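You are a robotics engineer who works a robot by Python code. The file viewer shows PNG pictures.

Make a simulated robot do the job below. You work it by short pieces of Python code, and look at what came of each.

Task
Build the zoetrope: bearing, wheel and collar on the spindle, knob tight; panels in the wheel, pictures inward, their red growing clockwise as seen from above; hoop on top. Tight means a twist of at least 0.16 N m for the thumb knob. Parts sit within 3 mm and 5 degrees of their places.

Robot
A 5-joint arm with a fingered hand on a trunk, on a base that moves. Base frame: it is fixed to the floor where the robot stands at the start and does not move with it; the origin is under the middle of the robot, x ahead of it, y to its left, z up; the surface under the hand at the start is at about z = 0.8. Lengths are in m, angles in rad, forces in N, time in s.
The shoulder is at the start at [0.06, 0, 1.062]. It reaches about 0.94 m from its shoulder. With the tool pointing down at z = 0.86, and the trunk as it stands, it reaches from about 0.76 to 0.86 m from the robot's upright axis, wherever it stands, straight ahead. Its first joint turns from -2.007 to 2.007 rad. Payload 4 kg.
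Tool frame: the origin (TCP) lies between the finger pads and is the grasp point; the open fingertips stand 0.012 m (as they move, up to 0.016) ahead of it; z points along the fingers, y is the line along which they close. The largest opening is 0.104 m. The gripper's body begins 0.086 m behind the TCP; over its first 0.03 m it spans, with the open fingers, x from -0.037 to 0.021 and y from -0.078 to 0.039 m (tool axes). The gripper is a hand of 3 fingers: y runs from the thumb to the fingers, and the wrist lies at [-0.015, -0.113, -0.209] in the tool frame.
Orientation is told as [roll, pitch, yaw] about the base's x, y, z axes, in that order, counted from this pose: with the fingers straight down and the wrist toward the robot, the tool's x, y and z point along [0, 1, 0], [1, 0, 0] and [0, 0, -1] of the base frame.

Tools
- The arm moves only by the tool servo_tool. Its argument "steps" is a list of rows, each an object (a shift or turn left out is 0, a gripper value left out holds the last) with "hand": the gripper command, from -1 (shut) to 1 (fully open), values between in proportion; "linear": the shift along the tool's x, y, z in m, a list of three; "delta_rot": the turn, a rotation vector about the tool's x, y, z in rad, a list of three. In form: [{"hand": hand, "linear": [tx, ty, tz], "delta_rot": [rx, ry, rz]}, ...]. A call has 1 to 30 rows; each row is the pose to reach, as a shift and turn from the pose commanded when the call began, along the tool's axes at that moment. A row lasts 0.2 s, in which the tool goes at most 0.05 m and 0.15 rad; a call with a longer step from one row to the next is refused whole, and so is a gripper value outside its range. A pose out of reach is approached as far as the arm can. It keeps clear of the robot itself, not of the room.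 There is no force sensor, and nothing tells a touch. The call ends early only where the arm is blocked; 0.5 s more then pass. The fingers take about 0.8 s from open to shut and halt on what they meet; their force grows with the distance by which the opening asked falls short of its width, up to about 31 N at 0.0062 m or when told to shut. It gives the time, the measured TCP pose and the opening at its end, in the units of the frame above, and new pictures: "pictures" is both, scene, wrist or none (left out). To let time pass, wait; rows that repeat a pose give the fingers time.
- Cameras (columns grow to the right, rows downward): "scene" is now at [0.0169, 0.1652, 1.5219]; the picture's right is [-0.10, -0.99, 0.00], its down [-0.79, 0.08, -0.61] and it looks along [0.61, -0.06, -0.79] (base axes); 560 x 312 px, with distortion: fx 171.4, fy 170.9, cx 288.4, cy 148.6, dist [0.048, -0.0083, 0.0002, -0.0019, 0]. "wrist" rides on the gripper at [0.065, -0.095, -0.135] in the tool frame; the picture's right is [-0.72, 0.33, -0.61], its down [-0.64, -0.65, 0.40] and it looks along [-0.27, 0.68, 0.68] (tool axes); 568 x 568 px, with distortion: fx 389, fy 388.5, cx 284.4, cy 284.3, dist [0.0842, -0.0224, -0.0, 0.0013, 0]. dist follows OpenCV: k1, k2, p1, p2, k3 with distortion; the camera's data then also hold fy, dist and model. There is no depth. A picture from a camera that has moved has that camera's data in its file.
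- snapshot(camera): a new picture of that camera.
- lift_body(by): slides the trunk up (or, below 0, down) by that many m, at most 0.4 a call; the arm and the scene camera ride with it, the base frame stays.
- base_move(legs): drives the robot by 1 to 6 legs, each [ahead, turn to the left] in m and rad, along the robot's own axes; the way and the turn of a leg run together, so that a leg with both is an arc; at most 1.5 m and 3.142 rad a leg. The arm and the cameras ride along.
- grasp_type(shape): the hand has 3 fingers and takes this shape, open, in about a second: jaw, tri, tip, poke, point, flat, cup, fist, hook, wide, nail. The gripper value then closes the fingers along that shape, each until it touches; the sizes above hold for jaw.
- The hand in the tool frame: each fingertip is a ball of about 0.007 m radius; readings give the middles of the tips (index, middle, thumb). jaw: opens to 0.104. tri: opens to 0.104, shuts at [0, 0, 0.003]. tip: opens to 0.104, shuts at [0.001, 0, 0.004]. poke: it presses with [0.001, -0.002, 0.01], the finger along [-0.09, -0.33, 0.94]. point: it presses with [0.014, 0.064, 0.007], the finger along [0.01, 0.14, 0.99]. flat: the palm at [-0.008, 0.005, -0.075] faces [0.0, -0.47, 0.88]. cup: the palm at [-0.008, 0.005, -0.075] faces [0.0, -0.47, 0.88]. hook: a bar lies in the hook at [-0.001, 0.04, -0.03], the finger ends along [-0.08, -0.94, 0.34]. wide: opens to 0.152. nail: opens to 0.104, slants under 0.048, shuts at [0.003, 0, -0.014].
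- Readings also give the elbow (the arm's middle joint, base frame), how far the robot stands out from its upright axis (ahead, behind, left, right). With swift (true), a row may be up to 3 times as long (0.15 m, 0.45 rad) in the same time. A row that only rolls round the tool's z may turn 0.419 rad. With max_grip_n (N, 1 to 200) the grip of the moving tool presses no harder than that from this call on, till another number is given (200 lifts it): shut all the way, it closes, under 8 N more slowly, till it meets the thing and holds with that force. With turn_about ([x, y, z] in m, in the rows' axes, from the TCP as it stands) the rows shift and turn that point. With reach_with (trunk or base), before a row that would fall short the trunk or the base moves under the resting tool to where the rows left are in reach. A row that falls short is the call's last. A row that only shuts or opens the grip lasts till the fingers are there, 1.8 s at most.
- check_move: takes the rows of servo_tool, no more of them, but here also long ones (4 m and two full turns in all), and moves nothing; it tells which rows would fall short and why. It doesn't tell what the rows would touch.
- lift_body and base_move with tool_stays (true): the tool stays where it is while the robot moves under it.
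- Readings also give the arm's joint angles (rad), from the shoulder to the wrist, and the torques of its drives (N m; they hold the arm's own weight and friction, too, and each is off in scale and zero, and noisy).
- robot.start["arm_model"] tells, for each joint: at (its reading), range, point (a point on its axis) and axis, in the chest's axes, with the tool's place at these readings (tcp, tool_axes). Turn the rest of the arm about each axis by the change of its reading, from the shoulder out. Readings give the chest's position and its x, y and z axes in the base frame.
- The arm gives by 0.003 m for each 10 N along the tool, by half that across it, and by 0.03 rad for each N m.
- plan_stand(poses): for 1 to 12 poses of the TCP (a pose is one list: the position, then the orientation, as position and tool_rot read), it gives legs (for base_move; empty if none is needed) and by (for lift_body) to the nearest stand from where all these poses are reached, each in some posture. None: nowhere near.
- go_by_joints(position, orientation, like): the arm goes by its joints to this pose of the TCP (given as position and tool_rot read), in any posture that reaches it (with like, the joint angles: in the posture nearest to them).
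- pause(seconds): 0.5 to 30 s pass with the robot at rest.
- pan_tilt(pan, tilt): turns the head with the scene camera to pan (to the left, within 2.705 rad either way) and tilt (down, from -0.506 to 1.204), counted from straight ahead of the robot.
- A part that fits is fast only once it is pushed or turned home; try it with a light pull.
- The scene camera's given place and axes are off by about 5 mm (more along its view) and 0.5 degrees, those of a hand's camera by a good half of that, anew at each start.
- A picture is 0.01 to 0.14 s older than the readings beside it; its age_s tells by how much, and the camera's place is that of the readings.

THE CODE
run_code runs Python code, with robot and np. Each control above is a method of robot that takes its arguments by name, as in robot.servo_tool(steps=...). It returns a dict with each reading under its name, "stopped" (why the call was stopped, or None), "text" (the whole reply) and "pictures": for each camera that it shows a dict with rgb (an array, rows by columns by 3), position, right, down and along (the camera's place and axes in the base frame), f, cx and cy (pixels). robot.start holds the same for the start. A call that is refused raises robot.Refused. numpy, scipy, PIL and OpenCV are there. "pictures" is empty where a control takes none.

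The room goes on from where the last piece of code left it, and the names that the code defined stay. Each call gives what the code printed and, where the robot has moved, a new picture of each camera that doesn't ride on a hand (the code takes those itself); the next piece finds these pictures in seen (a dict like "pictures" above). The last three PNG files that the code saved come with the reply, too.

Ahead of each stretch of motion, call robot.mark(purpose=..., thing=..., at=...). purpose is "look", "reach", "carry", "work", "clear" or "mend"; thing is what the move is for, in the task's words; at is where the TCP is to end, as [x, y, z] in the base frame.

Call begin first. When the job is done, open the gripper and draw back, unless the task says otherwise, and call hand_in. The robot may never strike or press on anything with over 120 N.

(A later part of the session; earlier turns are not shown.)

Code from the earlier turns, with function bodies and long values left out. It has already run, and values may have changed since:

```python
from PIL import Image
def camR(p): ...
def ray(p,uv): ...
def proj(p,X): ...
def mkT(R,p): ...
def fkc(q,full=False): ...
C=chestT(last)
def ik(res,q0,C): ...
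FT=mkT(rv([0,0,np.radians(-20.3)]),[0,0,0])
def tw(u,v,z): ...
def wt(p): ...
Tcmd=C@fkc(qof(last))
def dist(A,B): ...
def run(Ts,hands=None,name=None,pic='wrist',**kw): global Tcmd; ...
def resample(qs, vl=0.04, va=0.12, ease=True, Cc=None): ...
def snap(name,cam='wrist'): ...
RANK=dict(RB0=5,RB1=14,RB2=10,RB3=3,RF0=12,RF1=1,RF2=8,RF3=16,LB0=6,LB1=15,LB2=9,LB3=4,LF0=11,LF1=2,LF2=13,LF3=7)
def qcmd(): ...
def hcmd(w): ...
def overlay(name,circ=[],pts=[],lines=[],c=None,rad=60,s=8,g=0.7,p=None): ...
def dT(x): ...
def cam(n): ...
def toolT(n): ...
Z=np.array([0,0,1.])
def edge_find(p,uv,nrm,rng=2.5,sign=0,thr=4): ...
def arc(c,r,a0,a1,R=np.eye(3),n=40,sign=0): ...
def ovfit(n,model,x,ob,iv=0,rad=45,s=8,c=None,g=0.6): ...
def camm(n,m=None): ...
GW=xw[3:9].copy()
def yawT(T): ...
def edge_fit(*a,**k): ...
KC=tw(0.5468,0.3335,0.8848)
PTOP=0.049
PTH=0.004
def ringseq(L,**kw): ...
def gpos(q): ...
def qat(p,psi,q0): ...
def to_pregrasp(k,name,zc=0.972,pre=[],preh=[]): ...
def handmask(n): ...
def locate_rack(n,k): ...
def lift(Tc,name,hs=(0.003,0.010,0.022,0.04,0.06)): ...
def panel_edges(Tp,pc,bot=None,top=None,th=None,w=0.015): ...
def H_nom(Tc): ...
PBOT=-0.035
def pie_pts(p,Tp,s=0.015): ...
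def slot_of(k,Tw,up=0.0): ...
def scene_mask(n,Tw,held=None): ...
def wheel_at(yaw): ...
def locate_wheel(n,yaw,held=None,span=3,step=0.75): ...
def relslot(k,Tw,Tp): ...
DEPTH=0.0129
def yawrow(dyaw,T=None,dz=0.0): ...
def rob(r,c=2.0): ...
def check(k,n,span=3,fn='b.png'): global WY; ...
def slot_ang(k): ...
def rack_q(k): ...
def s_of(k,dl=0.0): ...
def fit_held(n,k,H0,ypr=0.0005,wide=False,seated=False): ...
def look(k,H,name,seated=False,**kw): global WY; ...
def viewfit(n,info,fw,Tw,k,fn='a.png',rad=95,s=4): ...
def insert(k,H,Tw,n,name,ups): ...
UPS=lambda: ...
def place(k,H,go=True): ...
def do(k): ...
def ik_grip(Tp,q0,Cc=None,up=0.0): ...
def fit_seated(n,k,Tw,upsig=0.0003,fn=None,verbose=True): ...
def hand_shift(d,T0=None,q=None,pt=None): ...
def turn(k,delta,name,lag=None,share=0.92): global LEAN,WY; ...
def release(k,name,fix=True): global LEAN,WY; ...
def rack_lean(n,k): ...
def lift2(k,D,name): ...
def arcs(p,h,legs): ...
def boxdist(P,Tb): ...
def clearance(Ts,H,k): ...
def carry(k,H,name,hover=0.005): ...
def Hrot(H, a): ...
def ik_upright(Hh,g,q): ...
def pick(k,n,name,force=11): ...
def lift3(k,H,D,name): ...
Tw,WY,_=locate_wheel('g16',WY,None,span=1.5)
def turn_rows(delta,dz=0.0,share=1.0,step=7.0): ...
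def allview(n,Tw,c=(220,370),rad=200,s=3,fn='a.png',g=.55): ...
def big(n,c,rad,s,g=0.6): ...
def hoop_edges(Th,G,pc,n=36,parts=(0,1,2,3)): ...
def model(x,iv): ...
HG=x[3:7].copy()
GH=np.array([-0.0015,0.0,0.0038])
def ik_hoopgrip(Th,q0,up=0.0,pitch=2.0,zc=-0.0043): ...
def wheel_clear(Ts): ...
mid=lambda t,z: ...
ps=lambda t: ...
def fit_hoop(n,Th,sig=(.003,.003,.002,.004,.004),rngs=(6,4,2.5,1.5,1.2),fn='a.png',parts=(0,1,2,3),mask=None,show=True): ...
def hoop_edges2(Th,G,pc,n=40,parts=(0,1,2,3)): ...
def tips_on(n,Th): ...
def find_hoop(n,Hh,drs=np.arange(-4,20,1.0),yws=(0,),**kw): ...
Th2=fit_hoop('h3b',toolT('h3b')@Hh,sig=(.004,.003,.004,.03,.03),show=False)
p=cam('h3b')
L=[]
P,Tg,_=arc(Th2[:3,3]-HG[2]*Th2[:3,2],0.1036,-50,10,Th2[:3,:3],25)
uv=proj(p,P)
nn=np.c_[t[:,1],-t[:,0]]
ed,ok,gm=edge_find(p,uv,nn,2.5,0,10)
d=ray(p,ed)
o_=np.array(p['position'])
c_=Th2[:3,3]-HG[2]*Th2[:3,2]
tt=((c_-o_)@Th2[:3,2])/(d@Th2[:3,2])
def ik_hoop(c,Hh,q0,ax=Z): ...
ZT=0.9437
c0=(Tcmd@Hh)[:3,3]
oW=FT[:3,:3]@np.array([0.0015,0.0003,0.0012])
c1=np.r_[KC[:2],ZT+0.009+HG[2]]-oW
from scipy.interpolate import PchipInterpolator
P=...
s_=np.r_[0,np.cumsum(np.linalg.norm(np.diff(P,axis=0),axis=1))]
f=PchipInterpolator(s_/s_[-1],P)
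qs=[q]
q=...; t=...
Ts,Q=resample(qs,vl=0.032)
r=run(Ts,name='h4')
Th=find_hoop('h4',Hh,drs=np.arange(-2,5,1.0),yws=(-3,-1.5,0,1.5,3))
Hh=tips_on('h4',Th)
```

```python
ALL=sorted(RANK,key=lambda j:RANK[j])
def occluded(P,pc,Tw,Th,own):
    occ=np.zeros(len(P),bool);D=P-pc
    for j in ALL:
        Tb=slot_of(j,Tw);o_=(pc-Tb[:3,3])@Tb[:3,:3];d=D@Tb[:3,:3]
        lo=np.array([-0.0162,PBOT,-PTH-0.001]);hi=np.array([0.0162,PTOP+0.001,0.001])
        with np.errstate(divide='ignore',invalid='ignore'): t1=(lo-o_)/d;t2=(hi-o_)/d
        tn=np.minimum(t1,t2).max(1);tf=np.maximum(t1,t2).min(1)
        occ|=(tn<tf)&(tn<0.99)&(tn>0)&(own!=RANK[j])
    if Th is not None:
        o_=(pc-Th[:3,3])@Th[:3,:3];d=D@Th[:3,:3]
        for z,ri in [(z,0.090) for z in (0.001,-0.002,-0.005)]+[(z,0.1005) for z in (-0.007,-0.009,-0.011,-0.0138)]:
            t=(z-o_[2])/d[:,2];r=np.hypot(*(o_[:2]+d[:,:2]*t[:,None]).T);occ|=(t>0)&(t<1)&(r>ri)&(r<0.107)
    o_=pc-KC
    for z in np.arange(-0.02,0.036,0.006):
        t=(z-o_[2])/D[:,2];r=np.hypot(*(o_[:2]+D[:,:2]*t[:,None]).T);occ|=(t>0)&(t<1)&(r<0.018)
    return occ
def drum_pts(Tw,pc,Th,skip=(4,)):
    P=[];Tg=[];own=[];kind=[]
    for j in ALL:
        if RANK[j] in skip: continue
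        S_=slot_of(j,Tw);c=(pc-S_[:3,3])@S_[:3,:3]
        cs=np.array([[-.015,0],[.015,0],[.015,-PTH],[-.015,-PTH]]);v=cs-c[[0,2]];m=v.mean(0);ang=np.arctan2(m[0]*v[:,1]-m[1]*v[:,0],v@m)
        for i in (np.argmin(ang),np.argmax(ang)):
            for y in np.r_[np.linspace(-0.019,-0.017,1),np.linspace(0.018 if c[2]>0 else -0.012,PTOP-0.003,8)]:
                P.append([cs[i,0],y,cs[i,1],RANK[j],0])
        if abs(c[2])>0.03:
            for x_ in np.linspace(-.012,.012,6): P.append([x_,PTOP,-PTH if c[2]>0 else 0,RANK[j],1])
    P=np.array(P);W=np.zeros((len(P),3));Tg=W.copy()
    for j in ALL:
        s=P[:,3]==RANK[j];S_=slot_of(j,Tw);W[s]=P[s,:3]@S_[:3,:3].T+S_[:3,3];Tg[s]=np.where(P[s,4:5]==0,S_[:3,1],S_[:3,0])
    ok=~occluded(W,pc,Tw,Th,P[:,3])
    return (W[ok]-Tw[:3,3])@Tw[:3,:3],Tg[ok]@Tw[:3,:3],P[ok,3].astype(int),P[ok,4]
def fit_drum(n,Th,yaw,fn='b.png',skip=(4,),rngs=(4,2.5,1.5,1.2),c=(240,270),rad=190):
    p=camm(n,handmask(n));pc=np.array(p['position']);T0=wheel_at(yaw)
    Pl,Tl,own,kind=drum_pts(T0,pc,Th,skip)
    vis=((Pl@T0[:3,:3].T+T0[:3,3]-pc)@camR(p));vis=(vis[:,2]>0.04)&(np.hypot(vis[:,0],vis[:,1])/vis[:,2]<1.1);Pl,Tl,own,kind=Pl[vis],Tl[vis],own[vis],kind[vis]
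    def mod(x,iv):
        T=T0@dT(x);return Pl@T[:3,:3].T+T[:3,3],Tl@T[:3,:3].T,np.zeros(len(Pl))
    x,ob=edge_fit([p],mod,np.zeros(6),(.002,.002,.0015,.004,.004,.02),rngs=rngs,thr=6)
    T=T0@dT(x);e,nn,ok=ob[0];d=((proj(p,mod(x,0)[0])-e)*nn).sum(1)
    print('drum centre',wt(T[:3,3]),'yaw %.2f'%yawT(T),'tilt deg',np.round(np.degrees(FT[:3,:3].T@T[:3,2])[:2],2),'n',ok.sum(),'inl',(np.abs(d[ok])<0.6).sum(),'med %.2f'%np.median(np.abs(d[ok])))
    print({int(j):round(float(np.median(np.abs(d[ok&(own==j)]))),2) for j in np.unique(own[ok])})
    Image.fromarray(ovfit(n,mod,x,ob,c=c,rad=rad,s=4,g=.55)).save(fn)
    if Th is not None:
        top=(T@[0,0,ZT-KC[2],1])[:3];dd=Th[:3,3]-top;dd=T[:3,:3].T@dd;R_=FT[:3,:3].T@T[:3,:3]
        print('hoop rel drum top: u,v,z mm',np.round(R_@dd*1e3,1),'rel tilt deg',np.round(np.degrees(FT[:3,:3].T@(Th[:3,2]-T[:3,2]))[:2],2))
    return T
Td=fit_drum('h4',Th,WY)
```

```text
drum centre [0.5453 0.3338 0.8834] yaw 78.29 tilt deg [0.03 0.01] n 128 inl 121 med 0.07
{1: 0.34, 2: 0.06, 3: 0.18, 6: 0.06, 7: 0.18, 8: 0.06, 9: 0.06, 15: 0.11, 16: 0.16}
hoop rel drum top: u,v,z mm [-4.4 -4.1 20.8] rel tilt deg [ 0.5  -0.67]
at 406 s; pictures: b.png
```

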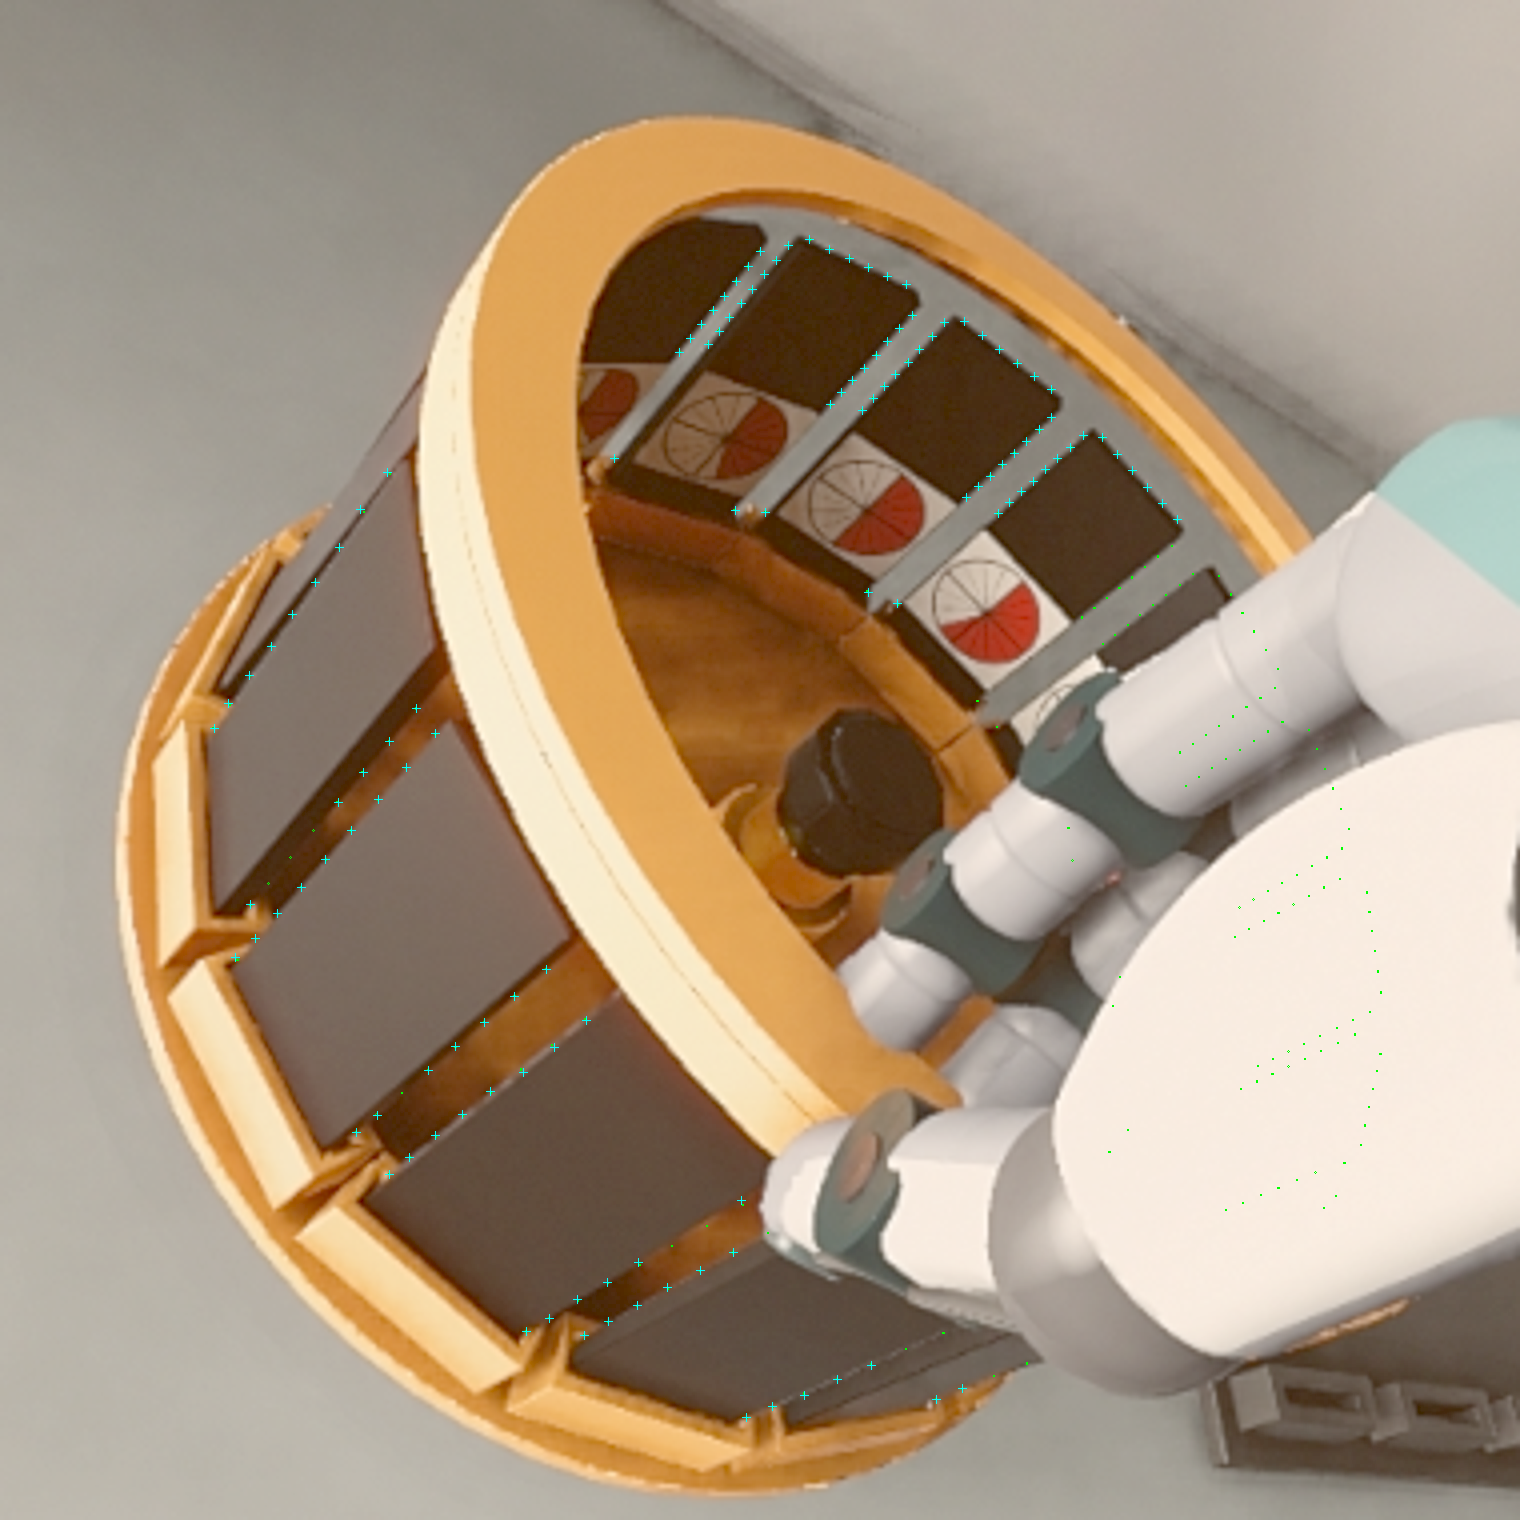

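```python
def hoop_rows(n,Th,Td,Hh,dzs,fr=None):
    Tc=Tcmd@Hh;o=Th[:3,3]-Tc[:3,3];oa=Th[:3,2]-Tc[:3,2];top=(Td@[0,0,ZT-KC[2],1])[:3];q=qcmd();Ts=[]
    for i,dz in enumerate(dzs):
        f=1 if fr is None else fr[i]
        c=top+dz*Z-o;c[:2]=Tc[:2,3]+f*(c[:2]-Tc[:2,3]);ax=Tc[:3,2]+f*(Td[:3,2]-oa-Tc[:3,2])
        q,e=ik_hoop(c,Hh,q,ax);Ts.append(C@fkc(q));assert e<1e-4
    print(np.round(q,3),[np.round(dist(a,b),4).tolist() for a,b in zip([Tcmd]+Ts[:-1],Ts)]);return Ts
def hoop_look(n,**kw):
    global Hh
    Th=fit_hoop(n,toolT(n)@Hh,sig=(.004,.003,.004,.03,.03),rngs=(8,5,3,2,1.2),show=False);Hh=tips_on(n,Th)
    Td=fit_drum(n,Th,WY,**kw);return Th,Td
Ts=hoop_rows('h4',Th,Td,Hh,(0.0195,0.0160),fr=(0.7,1))
run(Ts,name='h5')
Th,Td=hoop_look('h5')
```

```text
[ 1.677  0.012  2.433 -0.054  0.004] [[0.0038, 0.016], [0.0041, 0.0067]]
t=406.2 stop None tab [0.46   0.3782 0.9577] grip 0.0052 q [ 1.674  0.01   2.433 -0.051  0.017]
   err mm(table) [0.1 1.2 0.2] rot mrad(tool) [1.2 8.2 9.1] chest [0.2131, 0.4493, 1.0626] tq [-0.39 -8.16 -6.42 -0.88  0.13]
hoop h5 centre [0.5458 0.3306 0.9566] tilt deg (u,v) [0.82 0.  ] n 105 inl 102 med 0.07
tip r 0.0880 z -0.0043
tip r 0.0883 z -0.0034
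tip r 0.1096 z -0.0057
centre in tool [-4.1 97.  10.1] axis in tool deg [1.06 6.69]
drum centre [0.5466 0.3326 0.8833] yaw 78.25 tilt deg [ 0.04 -0.14] n 114 inl 111 med 0.16
{1: 0.29, 2: 0.07, 3: 0.16, 6: 0.04, 7: 0.17, 8: 0.08, 9: 0.17, 15: 0.31, 16: 0.18}
hoop rel drum top: u,v,z mm [-0.9 -1.9 14.3] rel tilt deg [0.78 0.15]
at 406 s; pictures: scene, b.png
```

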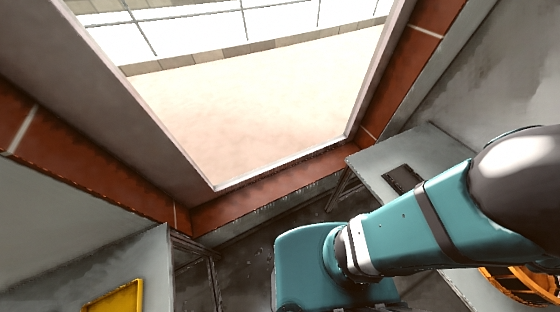

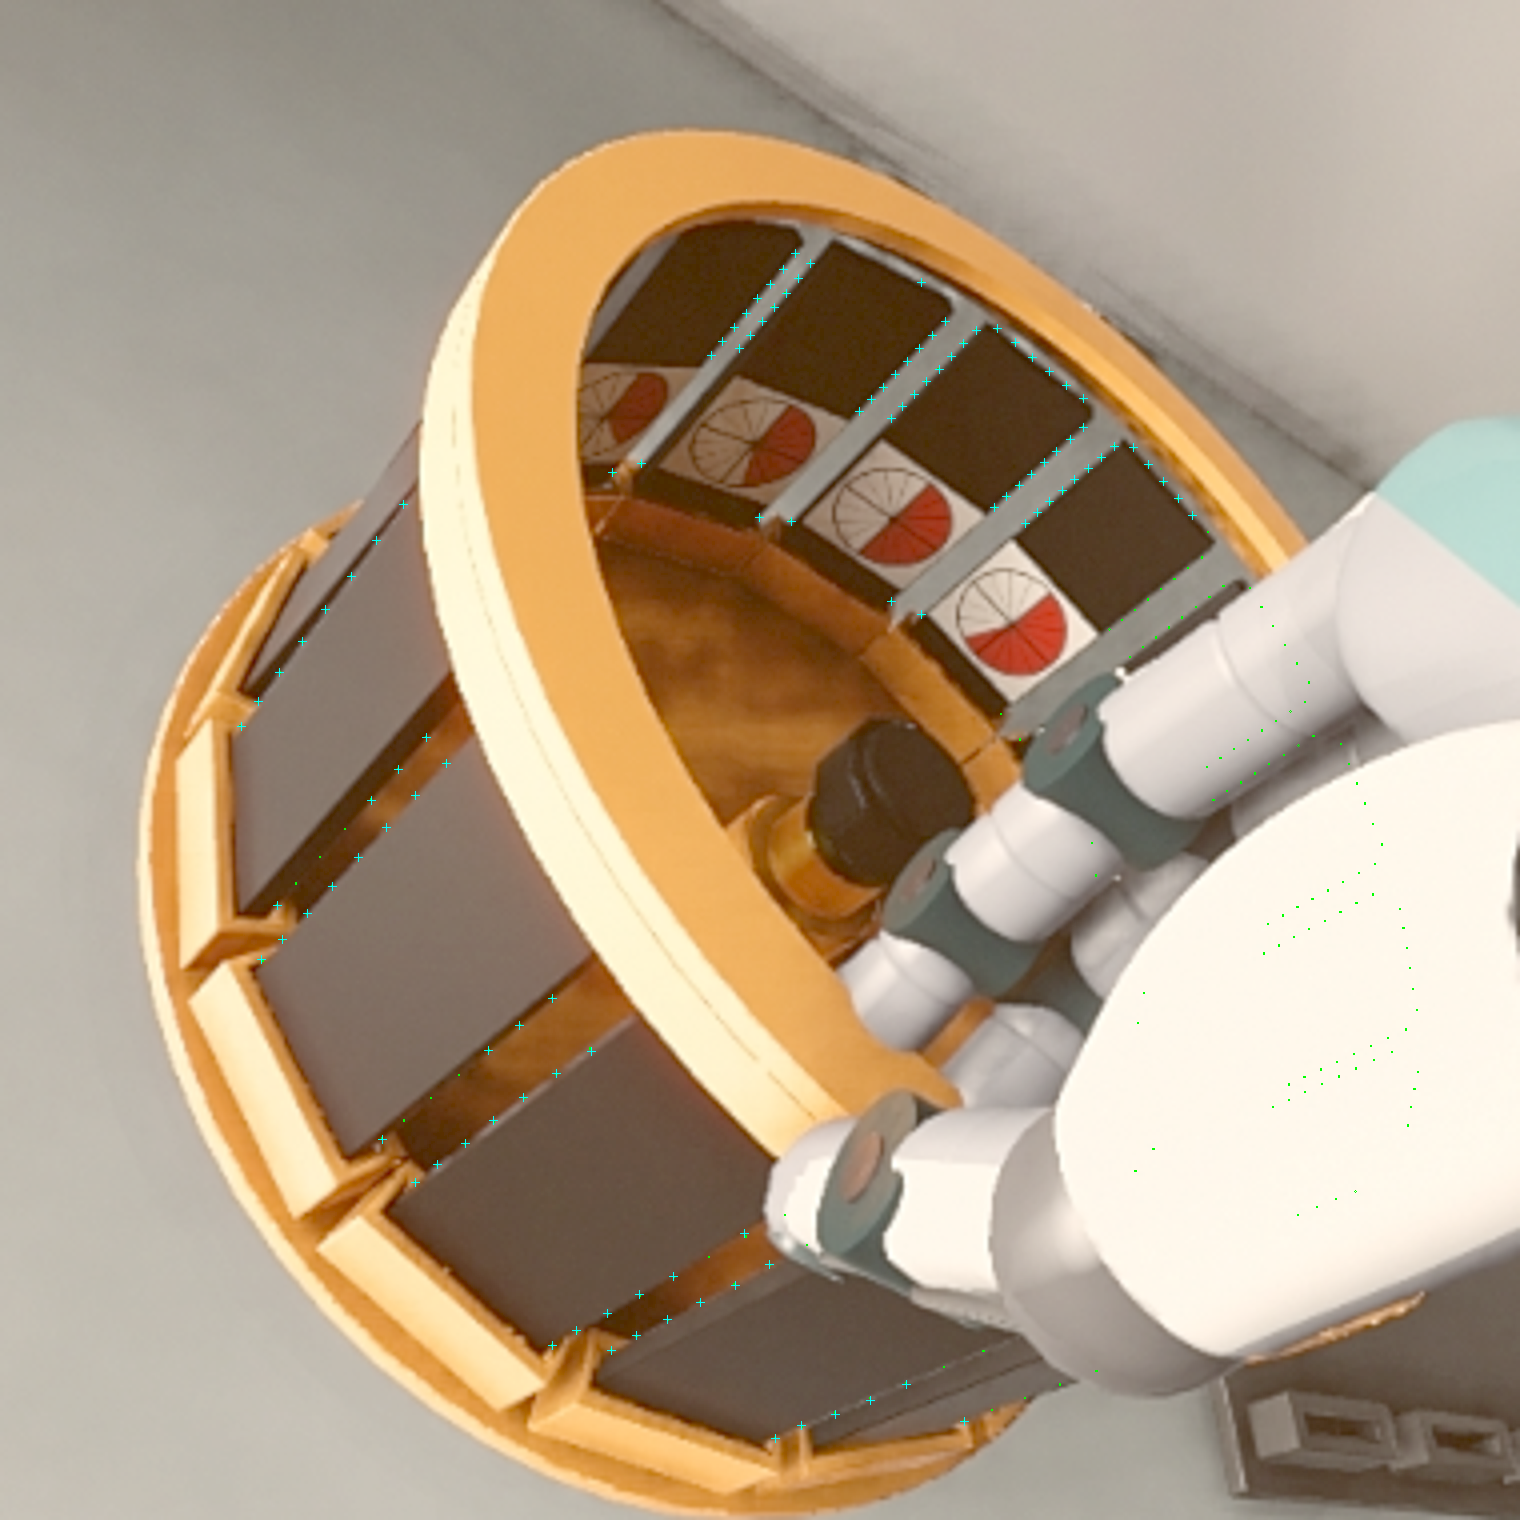

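```python
Ts=hoop_rows('h5',Th,Td,Hh,(0.0148,0.0125,0.0095,0.0068,0.0052))
run(Ts,name='h6')
Th,Td=hoop_look('h6')
```

```text
[ 1.672  0.036  2.451 -0.108  0.016] [[0.0025, 0.0145], [0.0023, 0.0], [0.003, 0.0], [0.0027, 0.0], [0.0016, 0.0]]
t=407.6 stop None tab [0.4624 0.3806 0.9483] grip 0.0052 q [ 1.669  0.037  2.45  -0.11   0.028]
   err mm(table) [1.4 1.4 1. ] rot mrad(tool) [-4.6  9.2  5.1] chest [0.213, 0.4494, 1.0626] tq [-0.51 -8.3  -5.43 -0.65  0.12]
hoop h6 centre [0.5467 0.3343 0.9494] tilt deg (u,v) [-0.15  0.12] n 105 inl 104 med 0.07
tip r 0.0879 z -0.0044
tip r 0.0883 z -0.0035
tip r 0.1095 z -0.0058
centre in tool [-4.2 96.9  9.9] axis in tool deg [1.12 6.67]
drum centre [0.5462 0.3336 0.8848] yaw 78.33 tilt deg [-0.01 -0.15] n 94 inl 88 med 0.19
{1: 0.39, 2: 0.47, 3: 0.19, 5: 0.04, 6: 0.2, 7: 0.07, 8: 0.19, 9: 0.05, 16: 0.32}
hoop rel drum top: u,v,z mm [0.4 0.8 5.7] rel tilt deg [-0.14  0.27]
at 408 s; pictures: scene, b.png
```

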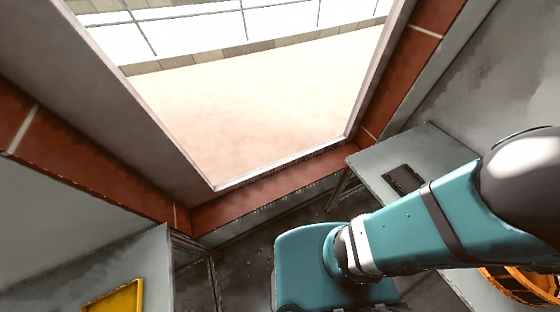

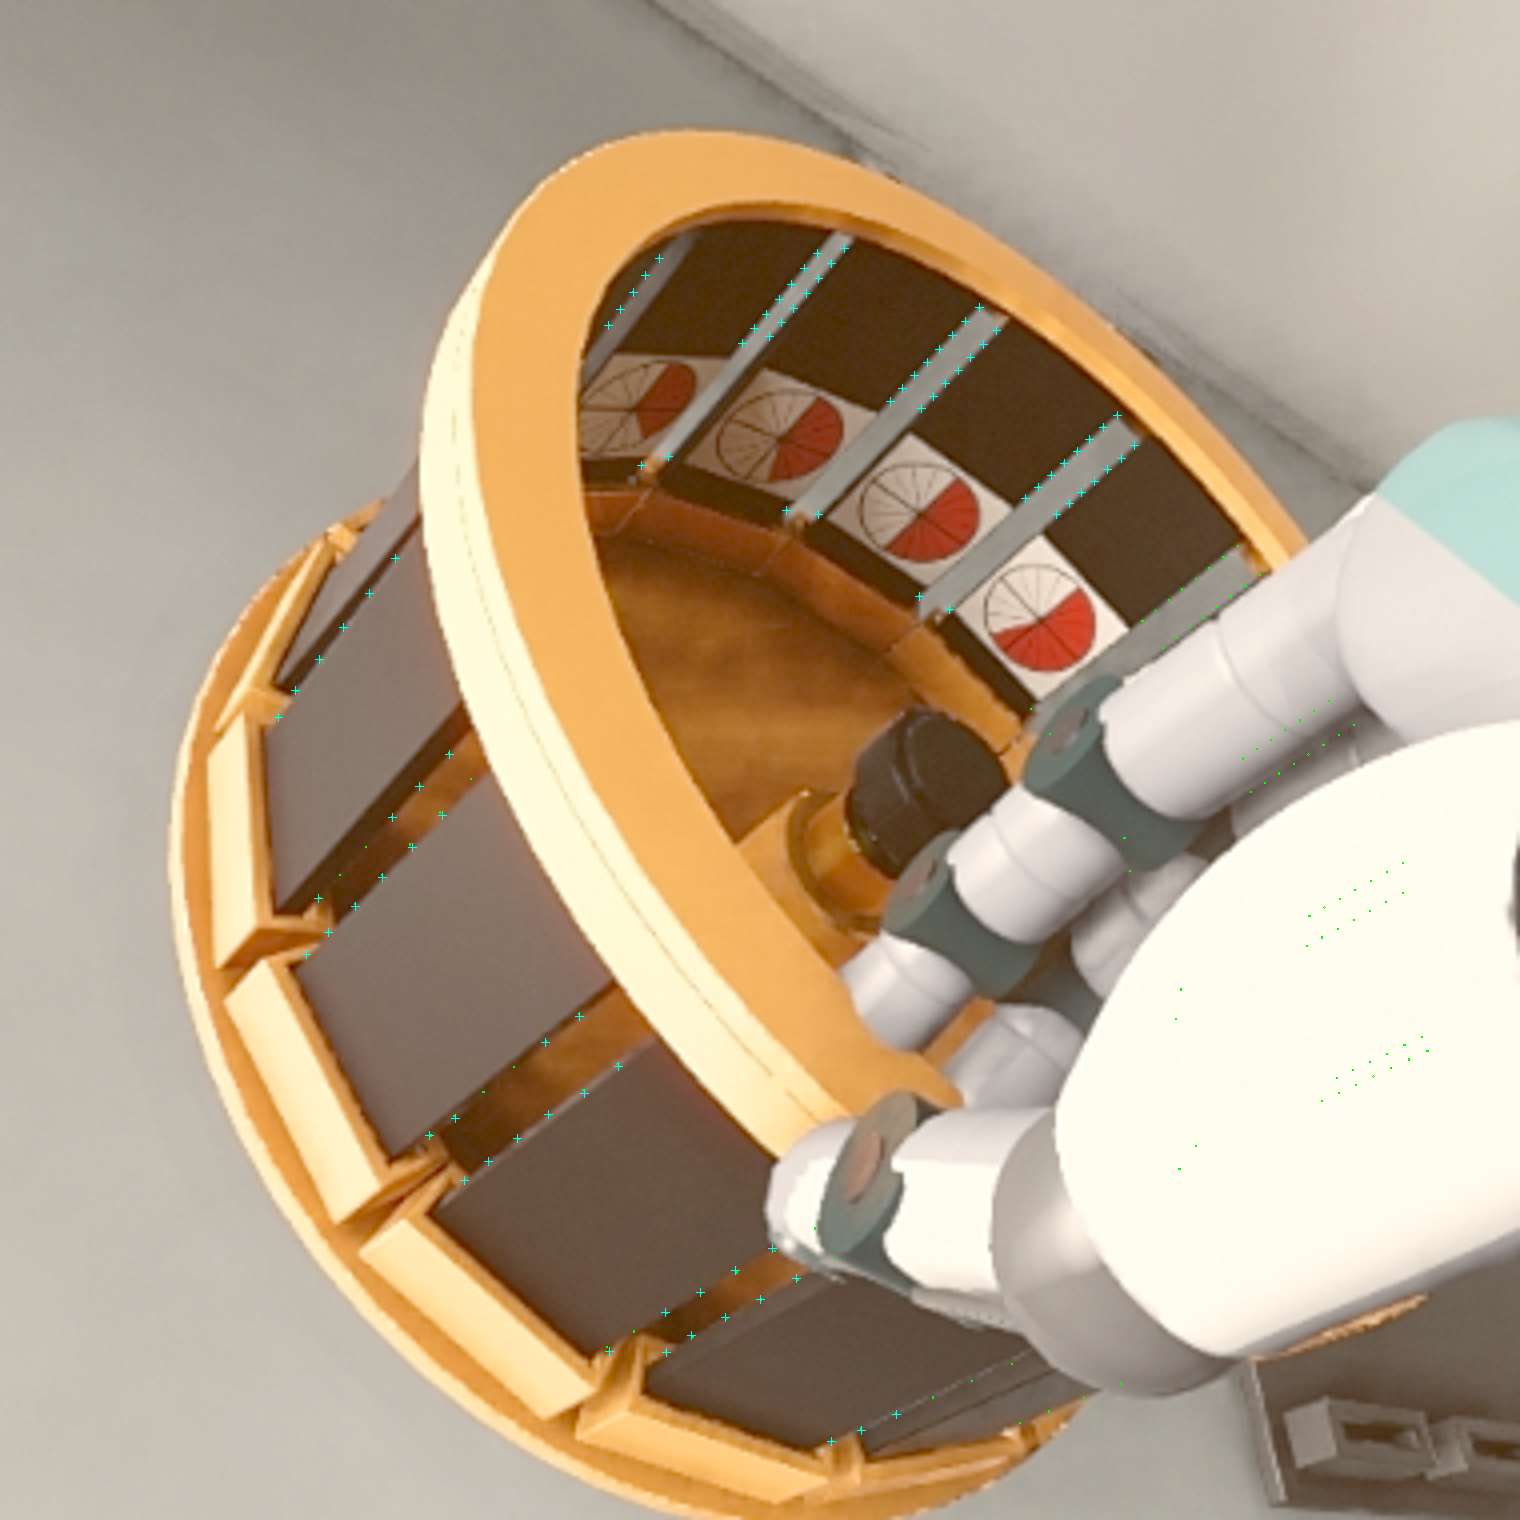

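```python
Ts=hoop_rows('h6',Th,Td,Hh,(0.0038,0.0028))
r=run(Ts,name='h7')
Th,Td=hoop_look('h7')
```

```text
[ 1.673  0.044  2.45  -0.111  0.021] [[0.0015, 0.0071], [0.001, 0.0]]
t=408.2 stop None tab [0.4609 0.3794 0.9464] grip 0.0052 q [ 1.67   0.04   2.452 -0.115  0.026]
   err mm(table) [0.1 0.6 1.6] rot mrad(tool) [-7.8  6.7 -0. ] chest [0.2128, 0.4496, 1.0627] tq [-0.82 -7.84 -5.61 -0.73  0.06]
hoop h7 centre [0.546  0.3324 0.9496] tilt deg (u,v) [-1.03  0.47] n 105 inl 105 med 0.07
tip r 0.0879 z -0.0047
tip r 0.0882 z -0.0045
tip r 0.1096 z -0.0057
centre in tool [-3.9 97.1  8.3] axis in tool deg [1.03 5.76]
drum centre [0.5459 0.3321 0.8848] yaw 78.33 tilt deg [ 0.07 -0.11] n 85 inl 76 med 0.27
{1: 0.19, 2: 0.48, 3: 0.29, 6: 0.51, 7: 0.11, 8: 0.3, 9: 0.38, 16: 0.24}
hoop rel drum top: u,v,z mm [0.1 0.3 5.9] rel tilt deg [-1.1   0.58]
at 408 s; pictures: scene, b.png
```

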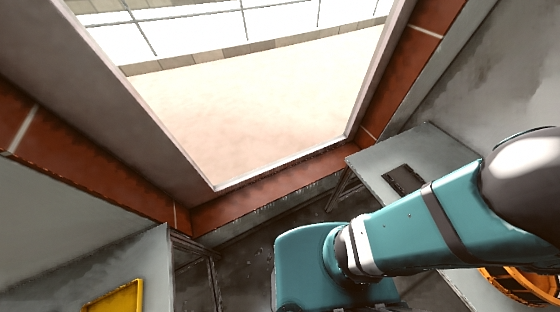

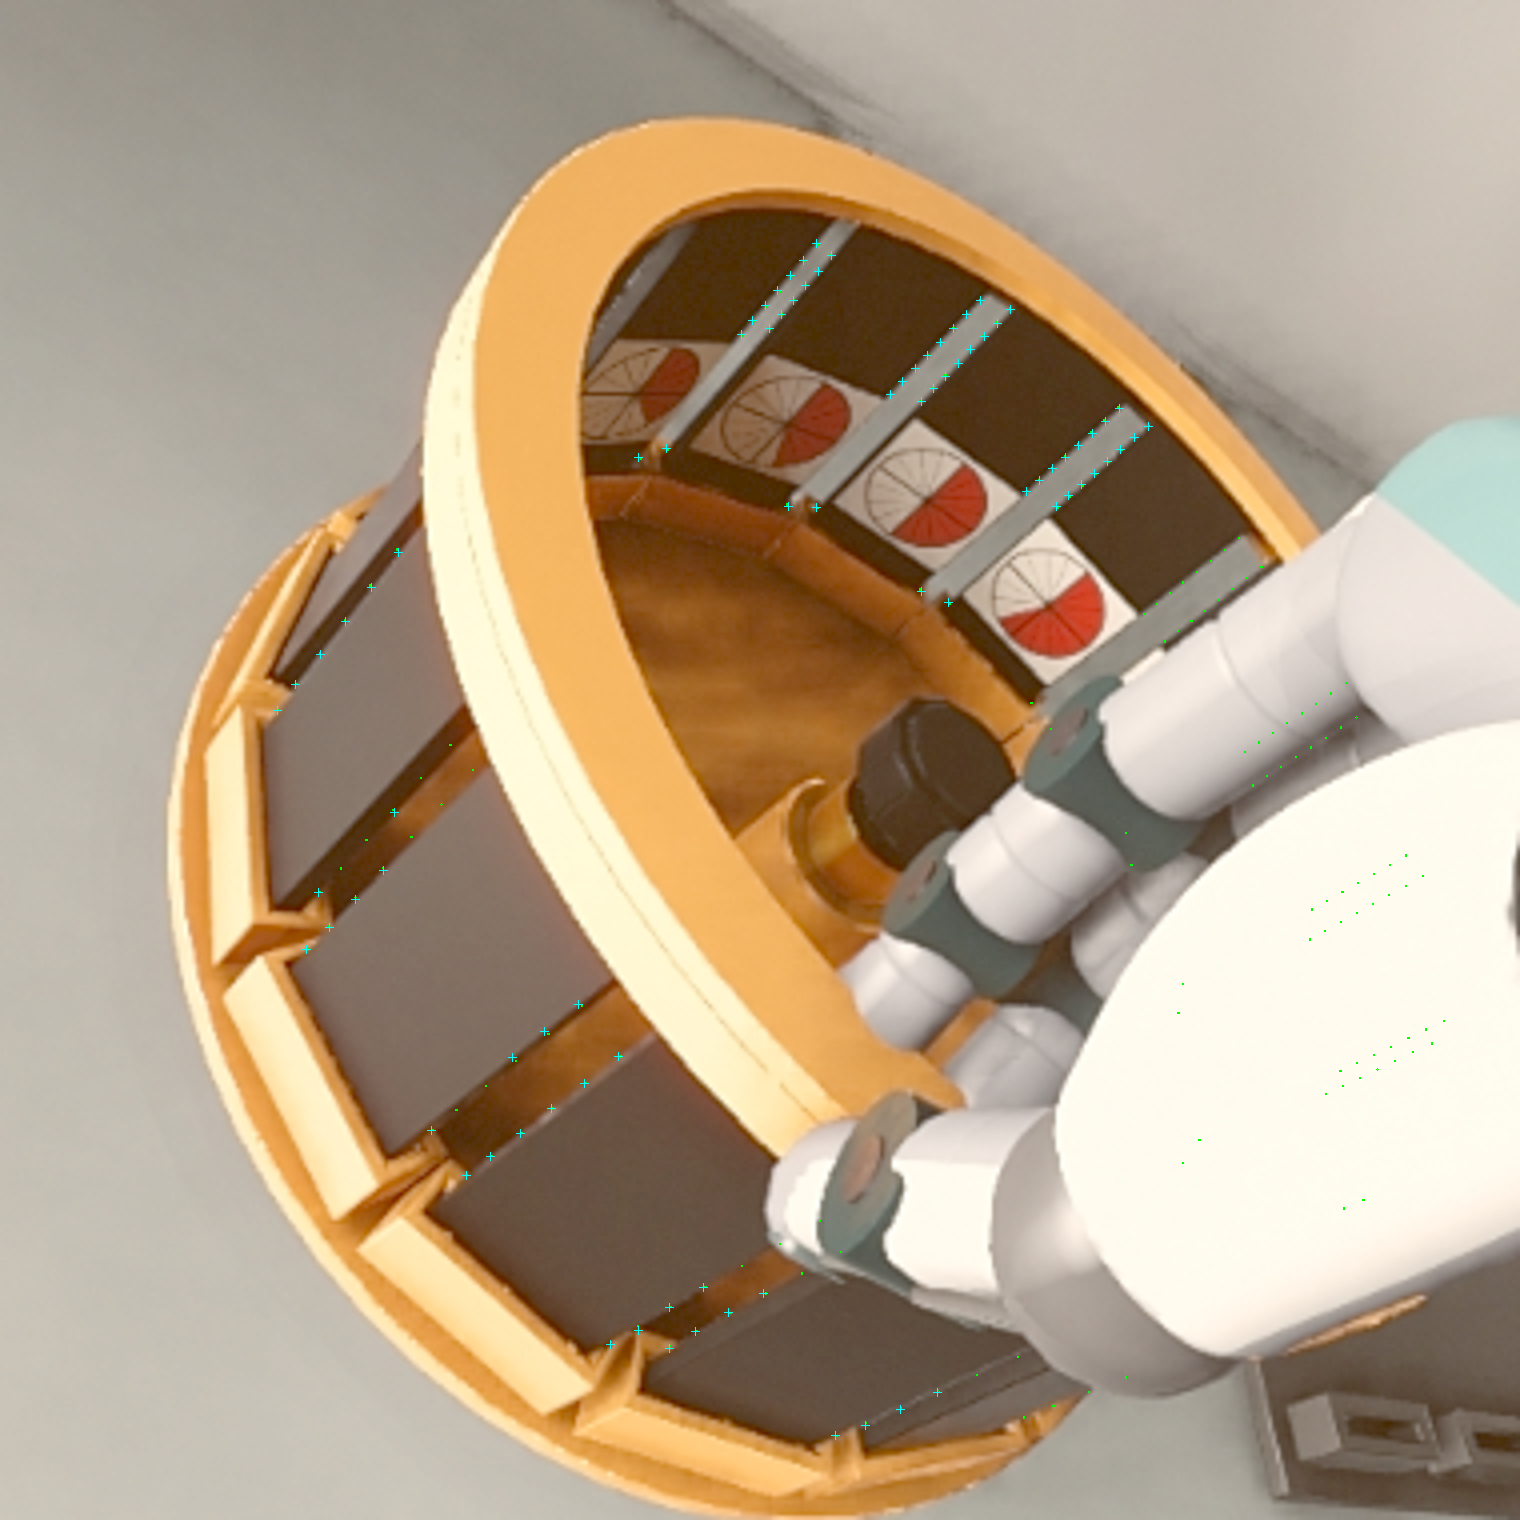

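```python
Ts=[hand_shift(0.0005*Z,pt=GH),hand_shift(0.010*Z,pt=GH),hand_shift(0.032*Z,pt=GH),hand_shift(0.055*Z,pt=GH)]
robot.mark(purpose='clear',thing='hoop',at=list(map(float,Ts[-1][:3,3])))
r=run([Tcmd.copy()]+Ts[1:],[hcmd(0.032)]*4,name='h8')
Th=fit_hoop('h8',mkT(FT[:3,:3],np.r_[KC[:2],ZT+0.004]),sig=(.003,.003,.003,.03,.03),rngs=(8,5,3,2,1.2))
Td=fit_drum('h8',Th,WY,c=(230,330),rad=190)
```

```text
t=410.5 stop None tab [0.4626 0.3795 0.9998] grip 0.0334 q [ 1.67  -0.089  2.388  0.087  0.026]
   err mm(table) [1.8 0.7 0. ] rot mrad(tool) [2.2 3.4 2.1] chest [0.213, 0.4493, 1.0626] tq [-0.5  -6.38 -6.95 -0.76  0.15]
hoop h8 centre [0.5475 0.3326 0.9483] tilt deg (u,v) [ 0.25 -0.22] n 115 inl 115 med 0.07
drum centre [0.5464 0.3327 0.8848] yaw 78.51 tilt deg [ 0.87 -1.24] n 83 inl 71 med 0.19
{1: 0.09, 2: 0.06, 3: 0.37, 5: 0.78, 6: 0.63, 7: 0.33, 8: 0.08, 9: 0.72, 15: 0.21, 16: 0.11}
hoop rel drum top: u,v,z mm [0.2 1.2 4.6] rel tilt deg [-0.61  1.02]
at 410 s; pictures: scene, a.png, b.png
```

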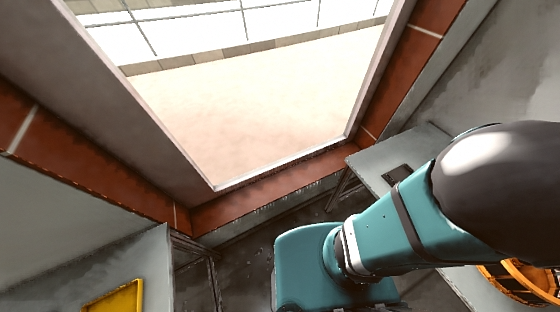

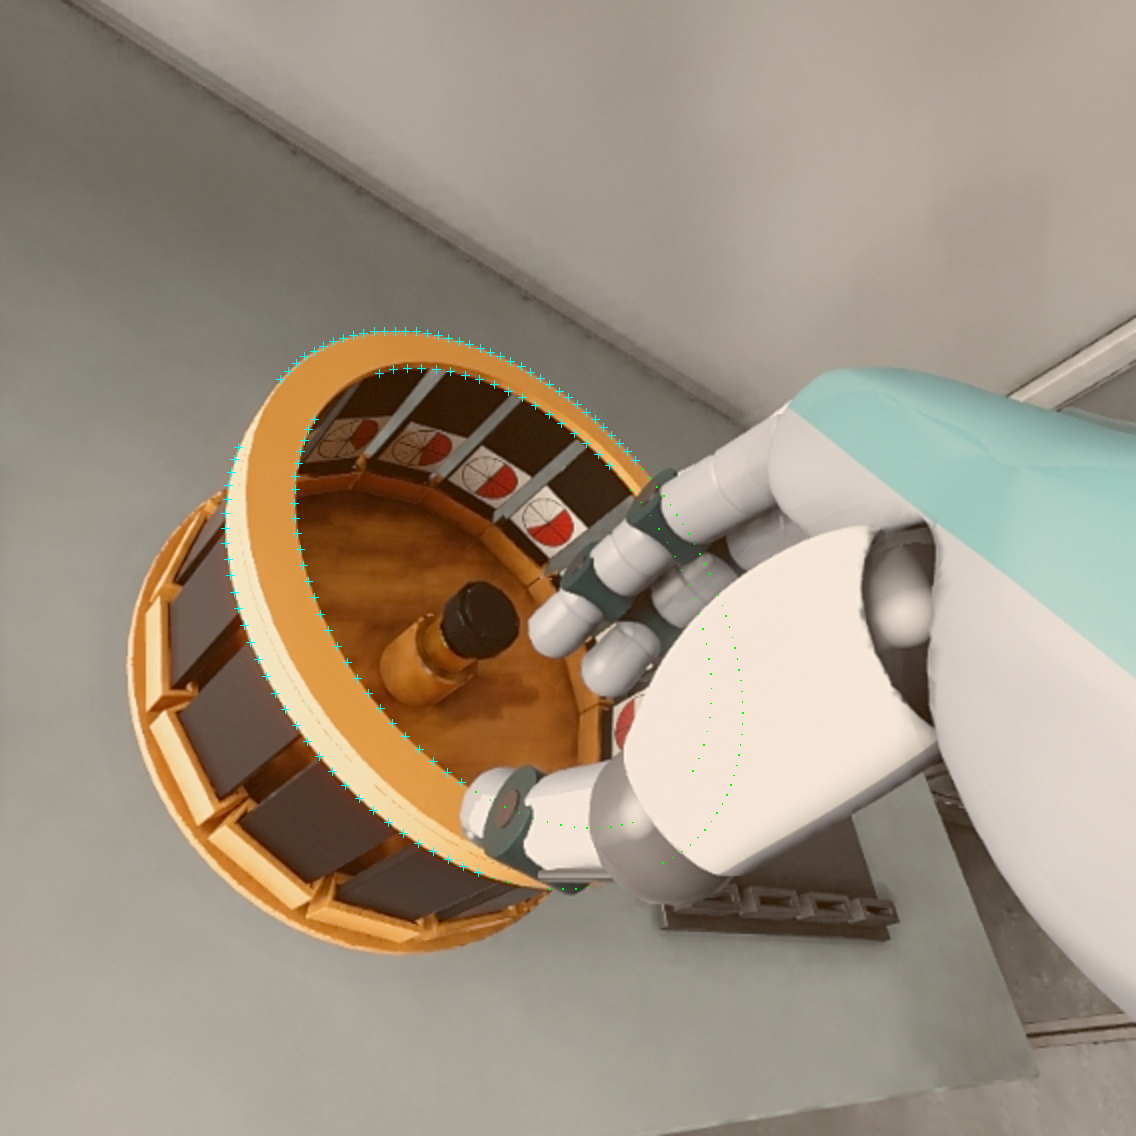

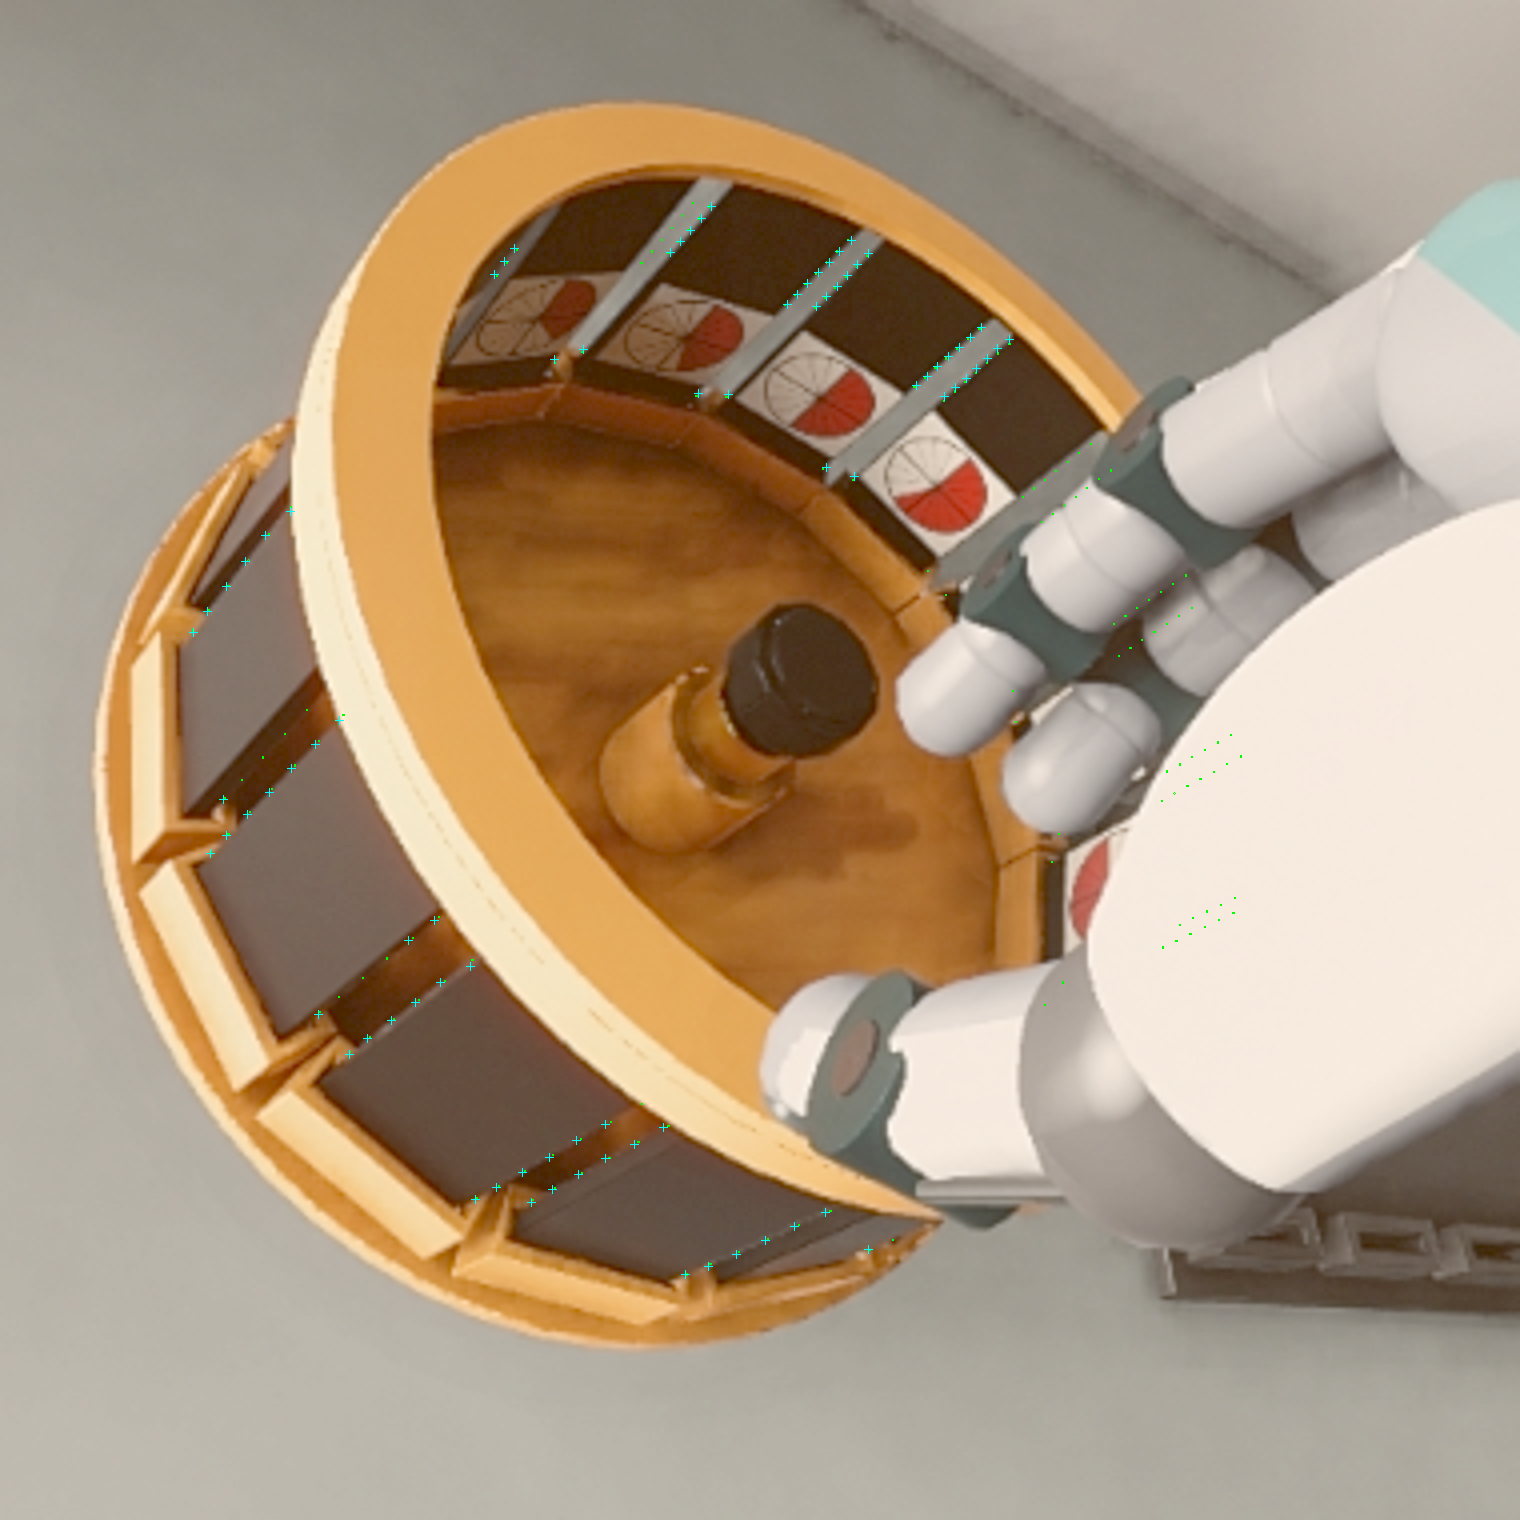

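```python
snap('h9','wrist')
print(GW)
Th4=fit_hoop('h4',toolT('h4')@np.linalg.inv(toolT('h6'))@mkT(FT[:3,:3],tw(0.5467,0.3343,0.9494)),sig=(.004,.003,.004,.03,.03),rngs=(8,5,3,2,1.2),show=False)
Td4=fit_drum('h4',Th4,WY)
Th=fit_hoop('h9',Th,sig=(.003,.003,.003,.03,.03),rngs=(4,3,2,1.2),show=False)
ims=[]
for n,T,c in (('h4',Td4,(215,310)),('h9',wheel_at(78.3),(205,340))):
    p=cam(n);L=[]
    for j in ALL:
        S_=slot_of(j,T);L.append(proj(p,np.array([(S_@[a,PBOT+DEPTH,b-PTH/2,1])[:3] for a,b in ((-.0178,.0048),(.0178,.0048),(.0178,-.0048),(-.0178,-.0048),(-.0178,.0048))])))
        L.append(proj(p,np.array([(S_@[a,PBOT,0.0048-PTH/2,1])[:3] for a in(-.018,.018)])))
    ims.append(overlay(n,circ=[],pts=[],lines=L,c=c,rad=160,s=3,g=.7))
Image.fromarray(np.hstack(ims)).save('a.png')
```

```text
[ 0.0916  0.1028  0.0179 -0.0122  0.015   0.0043]
hoop h4 centre [0.541  0.3297 0.963 ] tilt deg (u,v) [ 0.53 -0.67] n 105 inl 105 med 0.07
drum centre [0.5453 0.3338 0.8834] yaw 78.29 tilt deg [0.03 0.01] n 128 inl 121 med 0.07
{1: 0.34, 2: 0.06, 3: 0.18, 6: 0.06, 7: 0.18, 8: 0.06, 9: 0.06, 15: 0.11, 16: 0.16}
hoop rel drum top: u,v,z mm [-4.4 -4.1 20.8] rel tilt deg [ 0.5  -0.67]
hoop h9 centre [0.5475 0.3326 0.9483] tilt deg (u,v) [ 0.26 -0.21] n 115 inl 115 med 0.07
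at 410 s; pictures: b.png, a.png
```

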